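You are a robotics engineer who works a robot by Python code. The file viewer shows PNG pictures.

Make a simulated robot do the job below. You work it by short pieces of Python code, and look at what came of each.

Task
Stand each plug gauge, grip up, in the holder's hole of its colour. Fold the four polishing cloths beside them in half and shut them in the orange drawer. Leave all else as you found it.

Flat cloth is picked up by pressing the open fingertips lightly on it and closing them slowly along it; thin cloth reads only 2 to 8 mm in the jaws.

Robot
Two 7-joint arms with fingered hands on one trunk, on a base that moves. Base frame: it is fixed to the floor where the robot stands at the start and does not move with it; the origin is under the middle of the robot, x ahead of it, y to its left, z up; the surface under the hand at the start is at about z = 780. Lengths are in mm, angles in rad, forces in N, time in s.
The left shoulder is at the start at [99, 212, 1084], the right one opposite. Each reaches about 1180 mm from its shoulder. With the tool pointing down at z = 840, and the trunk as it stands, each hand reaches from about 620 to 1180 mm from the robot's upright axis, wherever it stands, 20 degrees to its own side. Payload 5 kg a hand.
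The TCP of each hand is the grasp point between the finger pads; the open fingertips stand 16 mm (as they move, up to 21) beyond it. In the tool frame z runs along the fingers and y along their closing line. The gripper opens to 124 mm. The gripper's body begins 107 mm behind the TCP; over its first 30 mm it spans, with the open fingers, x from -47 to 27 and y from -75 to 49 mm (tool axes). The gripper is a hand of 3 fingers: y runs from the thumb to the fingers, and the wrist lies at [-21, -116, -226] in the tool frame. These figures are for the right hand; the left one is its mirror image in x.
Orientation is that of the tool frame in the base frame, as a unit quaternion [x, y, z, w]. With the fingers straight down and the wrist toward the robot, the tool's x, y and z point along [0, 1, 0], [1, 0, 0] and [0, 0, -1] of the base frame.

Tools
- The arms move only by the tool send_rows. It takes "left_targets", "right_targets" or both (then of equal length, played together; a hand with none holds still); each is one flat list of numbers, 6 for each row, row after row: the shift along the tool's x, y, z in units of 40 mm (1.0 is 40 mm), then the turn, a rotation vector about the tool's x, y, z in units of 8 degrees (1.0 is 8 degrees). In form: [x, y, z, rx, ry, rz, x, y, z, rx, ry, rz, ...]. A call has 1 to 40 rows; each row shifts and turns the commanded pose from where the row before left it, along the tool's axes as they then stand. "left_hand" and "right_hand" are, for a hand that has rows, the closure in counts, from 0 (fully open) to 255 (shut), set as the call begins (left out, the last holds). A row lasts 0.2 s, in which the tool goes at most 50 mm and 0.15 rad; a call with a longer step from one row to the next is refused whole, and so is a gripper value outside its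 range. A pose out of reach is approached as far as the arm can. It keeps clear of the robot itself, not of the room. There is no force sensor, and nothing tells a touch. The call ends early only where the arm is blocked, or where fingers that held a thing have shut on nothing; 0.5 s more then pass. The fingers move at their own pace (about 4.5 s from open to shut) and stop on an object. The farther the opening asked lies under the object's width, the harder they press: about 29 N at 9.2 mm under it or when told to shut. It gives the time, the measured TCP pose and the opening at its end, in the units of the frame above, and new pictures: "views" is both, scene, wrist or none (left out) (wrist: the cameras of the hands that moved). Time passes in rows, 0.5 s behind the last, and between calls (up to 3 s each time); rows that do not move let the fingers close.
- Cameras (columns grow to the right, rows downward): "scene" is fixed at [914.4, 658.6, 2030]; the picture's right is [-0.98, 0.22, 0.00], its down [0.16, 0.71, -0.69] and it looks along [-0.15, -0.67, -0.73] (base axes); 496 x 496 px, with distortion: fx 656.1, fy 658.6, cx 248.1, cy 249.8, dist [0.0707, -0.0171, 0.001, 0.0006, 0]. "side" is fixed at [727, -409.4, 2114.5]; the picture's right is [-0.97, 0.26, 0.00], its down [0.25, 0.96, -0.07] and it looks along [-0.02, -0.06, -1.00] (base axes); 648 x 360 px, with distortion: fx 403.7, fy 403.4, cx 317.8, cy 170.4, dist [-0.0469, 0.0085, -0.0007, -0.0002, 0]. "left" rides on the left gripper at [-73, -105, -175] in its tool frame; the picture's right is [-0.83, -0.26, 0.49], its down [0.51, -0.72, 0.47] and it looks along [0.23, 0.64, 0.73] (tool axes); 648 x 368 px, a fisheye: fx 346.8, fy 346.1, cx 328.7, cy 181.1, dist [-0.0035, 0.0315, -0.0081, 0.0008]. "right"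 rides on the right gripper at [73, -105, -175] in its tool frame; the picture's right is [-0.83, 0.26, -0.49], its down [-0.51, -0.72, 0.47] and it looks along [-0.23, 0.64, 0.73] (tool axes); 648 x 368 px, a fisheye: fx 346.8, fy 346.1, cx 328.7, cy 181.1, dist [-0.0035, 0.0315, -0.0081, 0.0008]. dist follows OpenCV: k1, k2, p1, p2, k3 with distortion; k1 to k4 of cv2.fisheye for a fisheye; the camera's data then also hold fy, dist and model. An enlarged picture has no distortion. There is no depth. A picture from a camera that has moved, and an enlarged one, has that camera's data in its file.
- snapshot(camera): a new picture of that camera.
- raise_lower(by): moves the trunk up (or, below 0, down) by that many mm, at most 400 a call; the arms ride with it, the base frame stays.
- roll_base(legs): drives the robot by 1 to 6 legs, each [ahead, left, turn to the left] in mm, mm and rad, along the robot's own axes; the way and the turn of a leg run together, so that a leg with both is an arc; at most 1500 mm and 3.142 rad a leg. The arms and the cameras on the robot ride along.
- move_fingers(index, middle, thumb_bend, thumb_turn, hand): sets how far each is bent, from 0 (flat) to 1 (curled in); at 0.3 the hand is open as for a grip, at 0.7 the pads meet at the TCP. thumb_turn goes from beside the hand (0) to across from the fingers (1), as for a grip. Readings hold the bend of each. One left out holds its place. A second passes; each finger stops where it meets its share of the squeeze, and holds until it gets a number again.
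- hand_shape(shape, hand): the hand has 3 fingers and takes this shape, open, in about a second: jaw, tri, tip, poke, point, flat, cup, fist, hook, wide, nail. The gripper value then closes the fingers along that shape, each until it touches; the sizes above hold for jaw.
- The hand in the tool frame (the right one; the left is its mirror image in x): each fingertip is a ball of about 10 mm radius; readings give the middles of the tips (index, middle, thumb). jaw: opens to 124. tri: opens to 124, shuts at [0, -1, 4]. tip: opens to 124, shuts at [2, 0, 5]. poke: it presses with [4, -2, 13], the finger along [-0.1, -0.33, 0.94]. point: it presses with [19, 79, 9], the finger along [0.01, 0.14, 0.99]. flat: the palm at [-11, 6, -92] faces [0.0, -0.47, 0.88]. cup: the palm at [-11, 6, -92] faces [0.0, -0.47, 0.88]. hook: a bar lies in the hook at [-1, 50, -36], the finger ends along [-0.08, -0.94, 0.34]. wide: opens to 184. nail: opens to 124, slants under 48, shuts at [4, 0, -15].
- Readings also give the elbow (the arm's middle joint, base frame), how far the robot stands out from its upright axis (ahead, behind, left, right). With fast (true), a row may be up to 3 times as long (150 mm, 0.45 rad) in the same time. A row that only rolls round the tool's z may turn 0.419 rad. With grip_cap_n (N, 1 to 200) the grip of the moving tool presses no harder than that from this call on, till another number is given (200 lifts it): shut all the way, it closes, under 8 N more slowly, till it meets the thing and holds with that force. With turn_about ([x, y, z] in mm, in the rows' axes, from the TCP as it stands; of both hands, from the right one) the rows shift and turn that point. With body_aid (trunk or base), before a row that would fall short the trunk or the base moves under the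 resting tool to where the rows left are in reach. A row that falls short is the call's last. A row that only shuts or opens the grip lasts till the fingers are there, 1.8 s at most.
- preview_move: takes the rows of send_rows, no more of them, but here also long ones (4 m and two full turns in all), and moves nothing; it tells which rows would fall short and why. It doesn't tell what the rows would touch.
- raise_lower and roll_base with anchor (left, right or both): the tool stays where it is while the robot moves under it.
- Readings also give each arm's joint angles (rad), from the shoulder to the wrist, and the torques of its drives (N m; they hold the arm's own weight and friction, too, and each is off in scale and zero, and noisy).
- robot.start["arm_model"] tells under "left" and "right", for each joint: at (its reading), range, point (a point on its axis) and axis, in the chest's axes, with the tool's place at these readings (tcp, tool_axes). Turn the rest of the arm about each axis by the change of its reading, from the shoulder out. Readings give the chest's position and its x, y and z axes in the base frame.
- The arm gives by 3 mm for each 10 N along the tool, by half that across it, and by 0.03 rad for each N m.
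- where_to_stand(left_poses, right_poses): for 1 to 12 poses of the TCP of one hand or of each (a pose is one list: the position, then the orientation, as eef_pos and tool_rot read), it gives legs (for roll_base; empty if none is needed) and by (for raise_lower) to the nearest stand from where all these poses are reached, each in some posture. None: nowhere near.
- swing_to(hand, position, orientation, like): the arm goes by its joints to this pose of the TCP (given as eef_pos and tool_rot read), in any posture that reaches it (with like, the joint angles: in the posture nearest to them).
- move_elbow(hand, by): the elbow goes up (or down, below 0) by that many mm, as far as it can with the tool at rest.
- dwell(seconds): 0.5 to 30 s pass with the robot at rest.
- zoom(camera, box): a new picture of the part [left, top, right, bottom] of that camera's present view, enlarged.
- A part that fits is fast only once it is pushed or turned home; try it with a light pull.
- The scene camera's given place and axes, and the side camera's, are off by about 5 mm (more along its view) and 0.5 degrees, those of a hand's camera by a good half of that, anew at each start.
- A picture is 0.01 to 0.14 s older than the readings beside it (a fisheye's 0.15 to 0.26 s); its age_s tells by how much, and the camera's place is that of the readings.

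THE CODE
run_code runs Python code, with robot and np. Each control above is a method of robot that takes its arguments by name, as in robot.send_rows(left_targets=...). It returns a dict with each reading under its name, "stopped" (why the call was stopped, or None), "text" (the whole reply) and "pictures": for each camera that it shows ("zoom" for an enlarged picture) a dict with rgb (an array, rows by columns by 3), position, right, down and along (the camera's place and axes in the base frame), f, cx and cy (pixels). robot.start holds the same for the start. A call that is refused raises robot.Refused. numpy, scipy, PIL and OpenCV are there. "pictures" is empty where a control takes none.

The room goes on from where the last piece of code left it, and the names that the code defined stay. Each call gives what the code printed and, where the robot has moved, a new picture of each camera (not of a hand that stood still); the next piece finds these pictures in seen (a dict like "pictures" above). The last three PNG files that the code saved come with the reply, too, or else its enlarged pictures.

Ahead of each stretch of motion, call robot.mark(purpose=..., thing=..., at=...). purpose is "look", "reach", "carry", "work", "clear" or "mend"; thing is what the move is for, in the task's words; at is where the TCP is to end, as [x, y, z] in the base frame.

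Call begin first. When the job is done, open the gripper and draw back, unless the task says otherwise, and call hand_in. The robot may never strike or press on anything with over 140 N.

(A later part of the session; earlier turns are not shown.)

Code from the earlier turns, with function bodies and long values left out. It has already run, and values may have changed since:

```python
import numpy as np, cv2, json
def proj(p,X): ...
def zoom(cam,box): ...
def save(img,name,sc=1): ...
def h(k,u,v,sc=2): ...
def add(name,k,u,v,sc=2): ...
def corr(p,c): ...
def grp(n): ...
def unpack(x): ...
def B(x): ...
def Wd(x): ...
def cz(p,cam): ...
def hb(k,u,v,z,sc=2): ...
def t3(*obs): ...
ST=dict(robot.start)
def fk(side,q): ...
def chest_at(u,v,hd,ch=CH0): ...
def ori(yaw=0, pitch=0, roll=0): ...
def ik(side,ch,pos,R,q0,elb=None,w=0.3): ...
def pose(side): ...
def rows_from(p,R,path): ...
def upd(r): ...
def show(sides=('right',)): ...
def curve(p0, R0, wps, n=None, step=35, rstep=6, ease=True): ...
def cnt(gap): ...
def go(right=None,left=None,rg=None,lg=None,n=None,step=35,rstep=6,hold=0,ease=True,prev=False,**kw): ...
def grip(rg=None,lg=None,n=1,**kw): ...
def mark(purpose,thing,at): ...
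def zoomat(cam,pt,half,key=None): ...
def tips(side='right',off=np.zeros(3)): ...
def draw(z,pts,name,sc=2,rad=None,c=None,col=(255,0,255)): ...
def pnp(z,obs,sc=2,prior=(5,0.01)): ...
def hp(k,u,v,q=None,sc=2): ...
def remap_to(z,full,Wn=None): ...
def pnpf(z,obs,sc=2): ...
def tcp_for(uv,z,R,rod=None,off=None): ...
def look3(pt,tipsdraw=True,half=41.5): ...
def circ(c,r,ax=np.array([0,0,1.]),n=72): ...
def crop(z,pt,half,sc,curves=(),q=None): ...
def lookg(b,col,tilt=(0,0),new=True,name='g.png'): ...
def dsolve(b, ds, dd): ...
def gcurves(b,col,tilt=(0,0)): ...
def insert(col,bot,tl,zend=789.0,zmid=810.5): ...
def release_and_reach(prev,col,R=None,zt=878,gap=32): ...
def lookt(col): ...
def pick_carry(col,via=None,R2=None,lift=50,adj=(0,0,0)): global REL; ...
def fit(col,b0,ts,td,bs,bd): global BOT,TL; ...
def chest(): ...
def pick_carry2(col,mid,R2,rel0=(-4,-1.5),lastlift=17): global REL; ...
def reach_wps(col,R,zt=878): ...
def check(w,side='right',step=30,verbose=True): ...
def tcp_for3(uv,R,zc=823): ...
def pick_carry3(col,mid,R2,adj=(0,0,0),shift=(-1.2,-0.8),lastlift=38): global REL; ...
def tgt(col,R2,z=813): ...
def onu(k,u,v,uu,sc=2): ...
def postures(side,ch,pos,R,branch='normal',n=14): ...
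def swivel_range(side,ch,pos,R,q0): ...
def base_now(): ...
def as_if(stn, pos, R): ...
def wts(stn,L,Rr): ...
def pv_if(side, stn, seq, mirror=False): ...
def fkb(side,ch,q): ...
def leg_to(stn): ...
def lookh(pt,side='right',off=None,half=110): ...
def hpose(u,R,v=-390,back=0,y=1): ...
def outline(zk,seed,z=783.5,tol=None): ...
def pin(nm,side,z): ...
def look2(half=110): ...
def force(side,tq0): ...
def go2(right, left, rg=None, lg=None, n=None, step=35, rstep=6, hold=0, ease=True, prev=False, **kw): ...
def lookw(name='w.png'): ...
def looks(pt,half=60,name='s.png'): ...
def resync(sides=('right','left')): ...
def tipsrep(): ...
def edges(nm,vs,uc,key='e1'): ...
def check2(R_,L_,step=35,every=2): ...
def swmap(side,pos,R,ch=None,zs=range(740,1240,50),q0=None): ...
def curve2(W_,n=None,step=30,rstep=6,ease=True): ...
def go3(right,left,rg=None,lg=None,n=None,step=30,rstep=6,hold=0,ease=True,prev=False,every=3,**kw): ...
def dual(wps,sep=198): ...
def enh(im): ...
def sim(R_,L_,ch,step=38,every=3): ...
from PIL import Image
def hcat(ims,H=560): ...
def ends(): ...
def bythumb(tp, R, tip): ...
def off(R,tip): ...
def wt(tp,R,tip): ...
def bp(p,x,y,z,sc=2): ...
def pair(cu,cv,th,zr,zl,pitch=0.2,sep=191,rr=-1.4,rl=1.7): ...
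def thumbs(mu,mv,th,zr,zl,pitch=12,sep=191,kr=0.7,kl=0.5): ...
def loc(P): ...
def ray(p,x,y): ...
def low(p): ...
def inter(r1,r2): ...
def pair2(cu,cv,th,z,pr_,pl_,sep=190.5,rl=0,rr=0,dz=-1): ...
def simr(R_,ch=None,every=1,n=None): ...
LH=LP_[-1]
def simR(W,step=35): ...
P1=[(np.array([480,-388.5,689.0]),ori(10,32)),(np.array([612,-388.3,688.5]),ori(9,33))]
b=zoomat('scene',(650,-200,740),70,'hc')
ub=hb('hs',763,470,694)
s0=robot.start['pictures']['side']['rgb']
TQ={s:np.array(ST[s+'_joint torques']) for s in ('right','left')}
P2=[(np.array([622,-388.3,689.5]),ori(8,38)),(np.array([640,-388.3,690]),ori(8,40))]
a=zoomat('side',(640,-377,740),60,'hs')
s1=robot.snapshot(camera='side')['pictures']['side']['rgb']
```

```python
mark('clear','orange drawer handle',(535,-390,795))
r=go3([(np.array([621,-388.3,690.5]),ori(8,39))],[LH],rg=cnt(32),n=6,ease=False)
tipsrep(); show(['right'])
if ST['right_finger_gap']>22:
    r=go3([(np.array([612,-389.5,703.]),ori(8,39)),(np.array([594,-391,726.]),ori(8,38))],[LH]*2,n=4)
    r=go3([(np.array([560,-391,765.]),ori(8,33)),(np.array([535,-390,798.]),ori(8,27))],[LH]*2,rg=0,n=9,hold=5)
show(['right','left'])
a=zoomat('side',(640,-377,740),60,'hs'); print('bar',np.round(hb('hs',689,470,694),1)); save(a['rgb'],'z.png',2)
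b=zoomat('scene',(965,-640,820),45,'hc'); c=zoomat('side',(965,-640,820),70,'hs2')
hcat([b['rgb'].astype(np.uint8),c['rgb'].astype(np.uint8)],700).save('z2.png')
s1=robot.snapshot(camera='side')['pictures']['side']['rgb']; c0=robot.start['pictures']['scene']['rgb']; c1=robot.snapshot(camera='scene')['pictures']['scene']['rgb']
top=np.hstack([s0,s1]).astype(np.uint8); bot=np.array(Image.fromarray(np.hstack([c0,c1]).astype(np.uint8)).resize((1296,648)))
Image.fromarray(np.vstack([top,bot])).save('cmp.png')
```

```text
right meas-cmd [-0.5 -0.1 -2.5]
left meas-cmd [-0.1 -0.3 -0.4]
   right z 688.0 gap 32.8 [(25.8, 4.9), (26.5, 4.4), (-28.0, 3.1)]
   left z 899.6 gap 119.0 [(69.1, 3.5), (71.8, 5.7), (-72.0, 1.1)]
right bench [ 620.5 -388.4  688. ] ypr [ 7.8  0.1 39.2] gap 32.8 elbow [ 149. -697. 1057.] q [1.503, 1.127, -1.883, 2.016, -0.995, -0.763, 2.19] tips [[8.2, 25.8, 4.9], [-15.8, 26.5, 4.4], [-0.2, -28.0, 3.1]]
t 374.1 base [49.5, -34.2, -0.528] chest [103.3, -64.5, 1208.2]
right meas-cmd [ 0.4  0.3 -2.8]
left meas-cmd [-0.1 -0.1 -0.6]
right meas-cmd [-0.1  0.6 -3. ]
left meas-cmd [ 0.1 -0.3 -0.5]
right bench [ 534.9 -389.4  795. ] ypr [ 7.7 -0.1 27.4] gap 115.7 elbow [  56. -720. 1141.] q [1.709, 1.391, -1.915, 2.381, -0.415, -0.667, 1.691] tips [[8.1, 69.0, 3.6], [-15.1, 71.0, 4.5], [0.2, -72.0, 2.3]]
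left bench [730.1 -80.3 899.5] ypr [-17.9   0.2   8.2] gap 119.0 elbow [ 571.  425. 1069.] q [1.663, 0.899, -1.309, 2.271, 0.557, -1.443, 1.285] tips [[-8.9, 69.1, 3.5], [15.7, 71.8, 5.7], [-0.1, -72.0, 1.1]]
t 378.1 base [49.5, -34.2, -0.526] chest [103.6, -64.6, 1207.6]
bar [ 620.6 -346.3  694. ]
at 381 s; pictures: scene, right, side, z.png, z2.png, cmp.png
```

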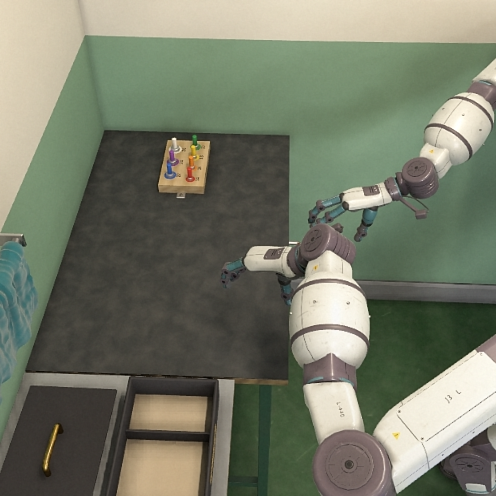

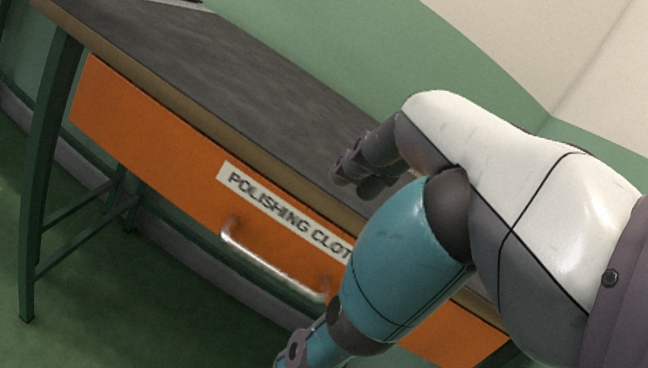

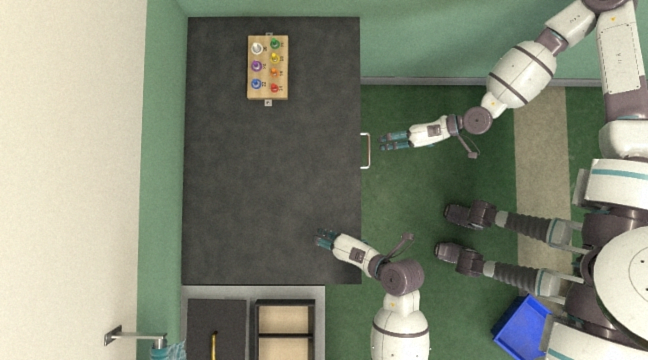

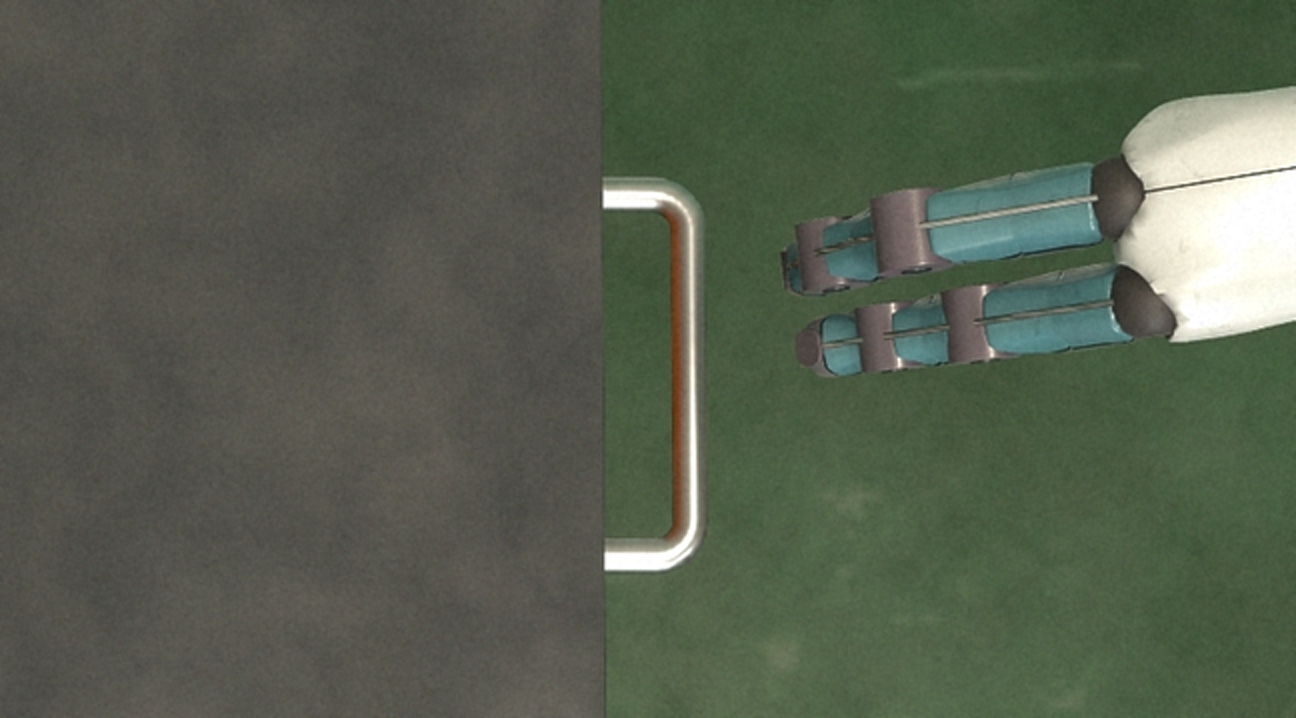

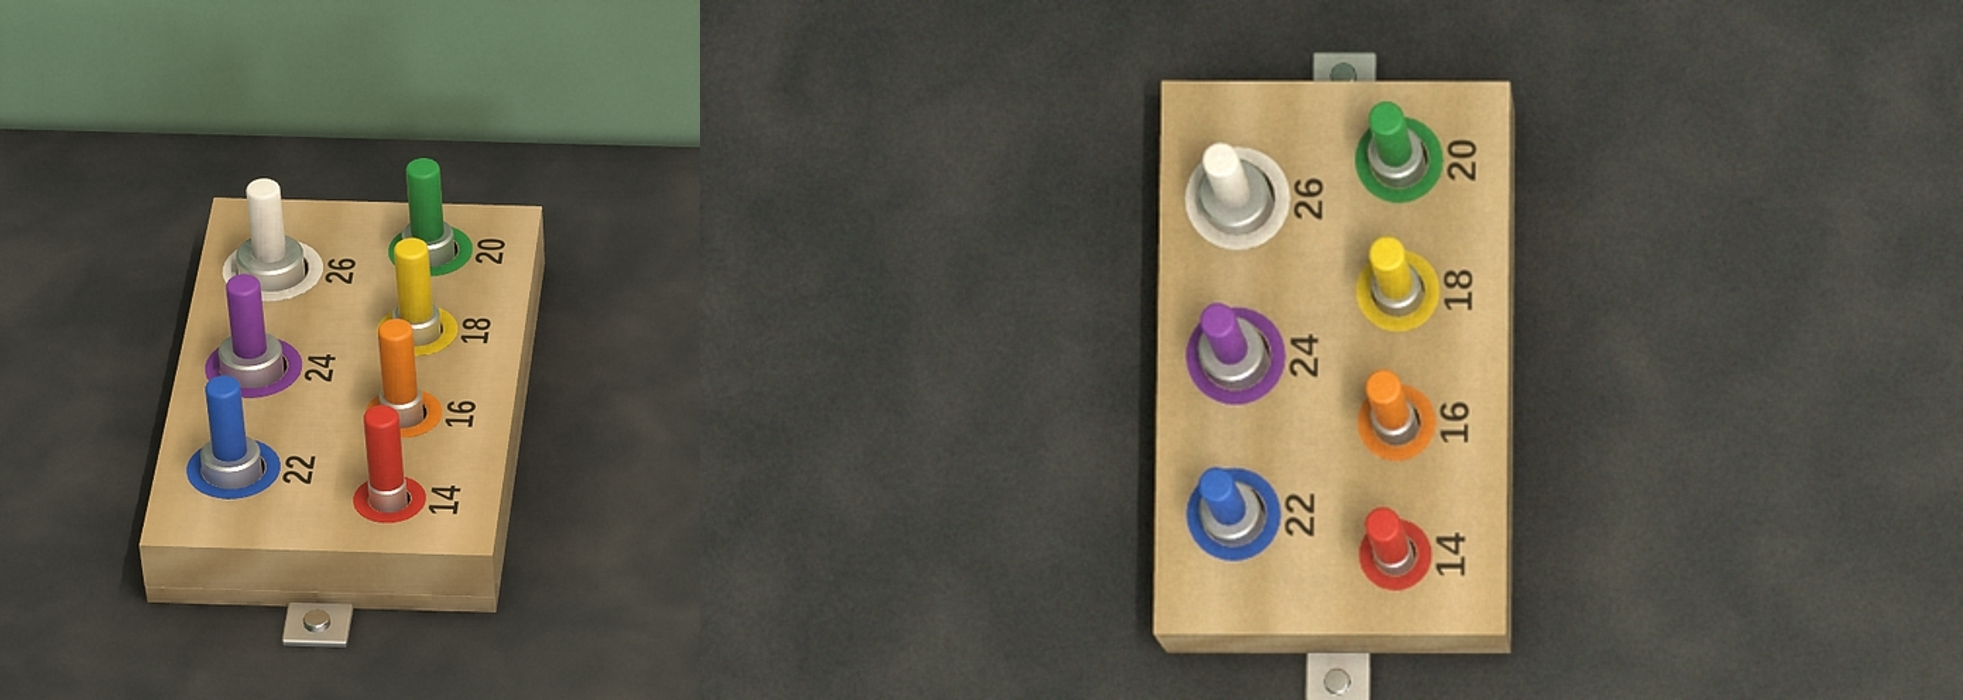

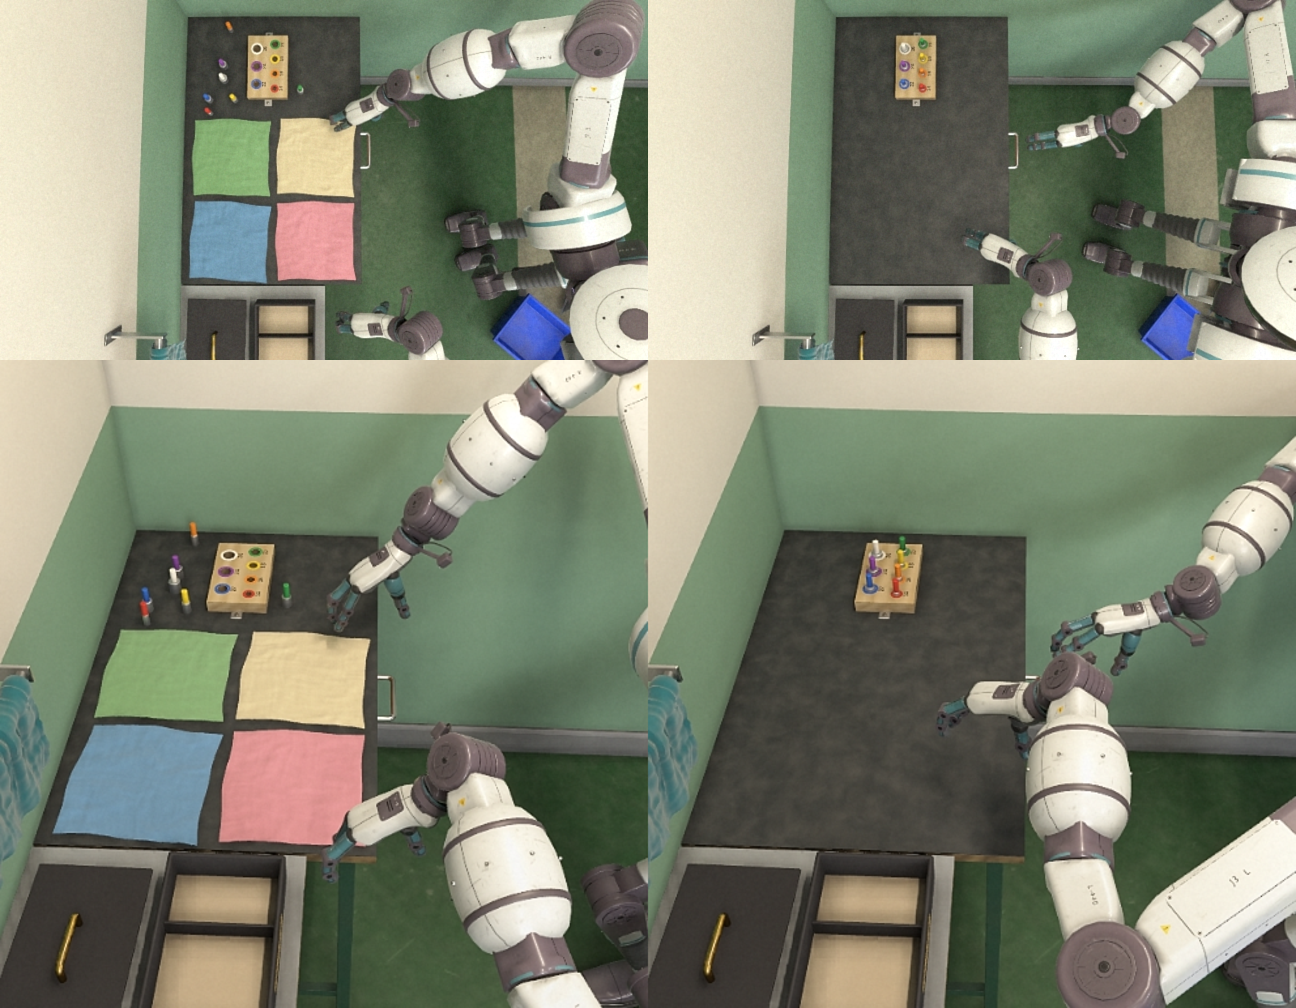

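Request:
hand_in()

```text
Handed in.
```

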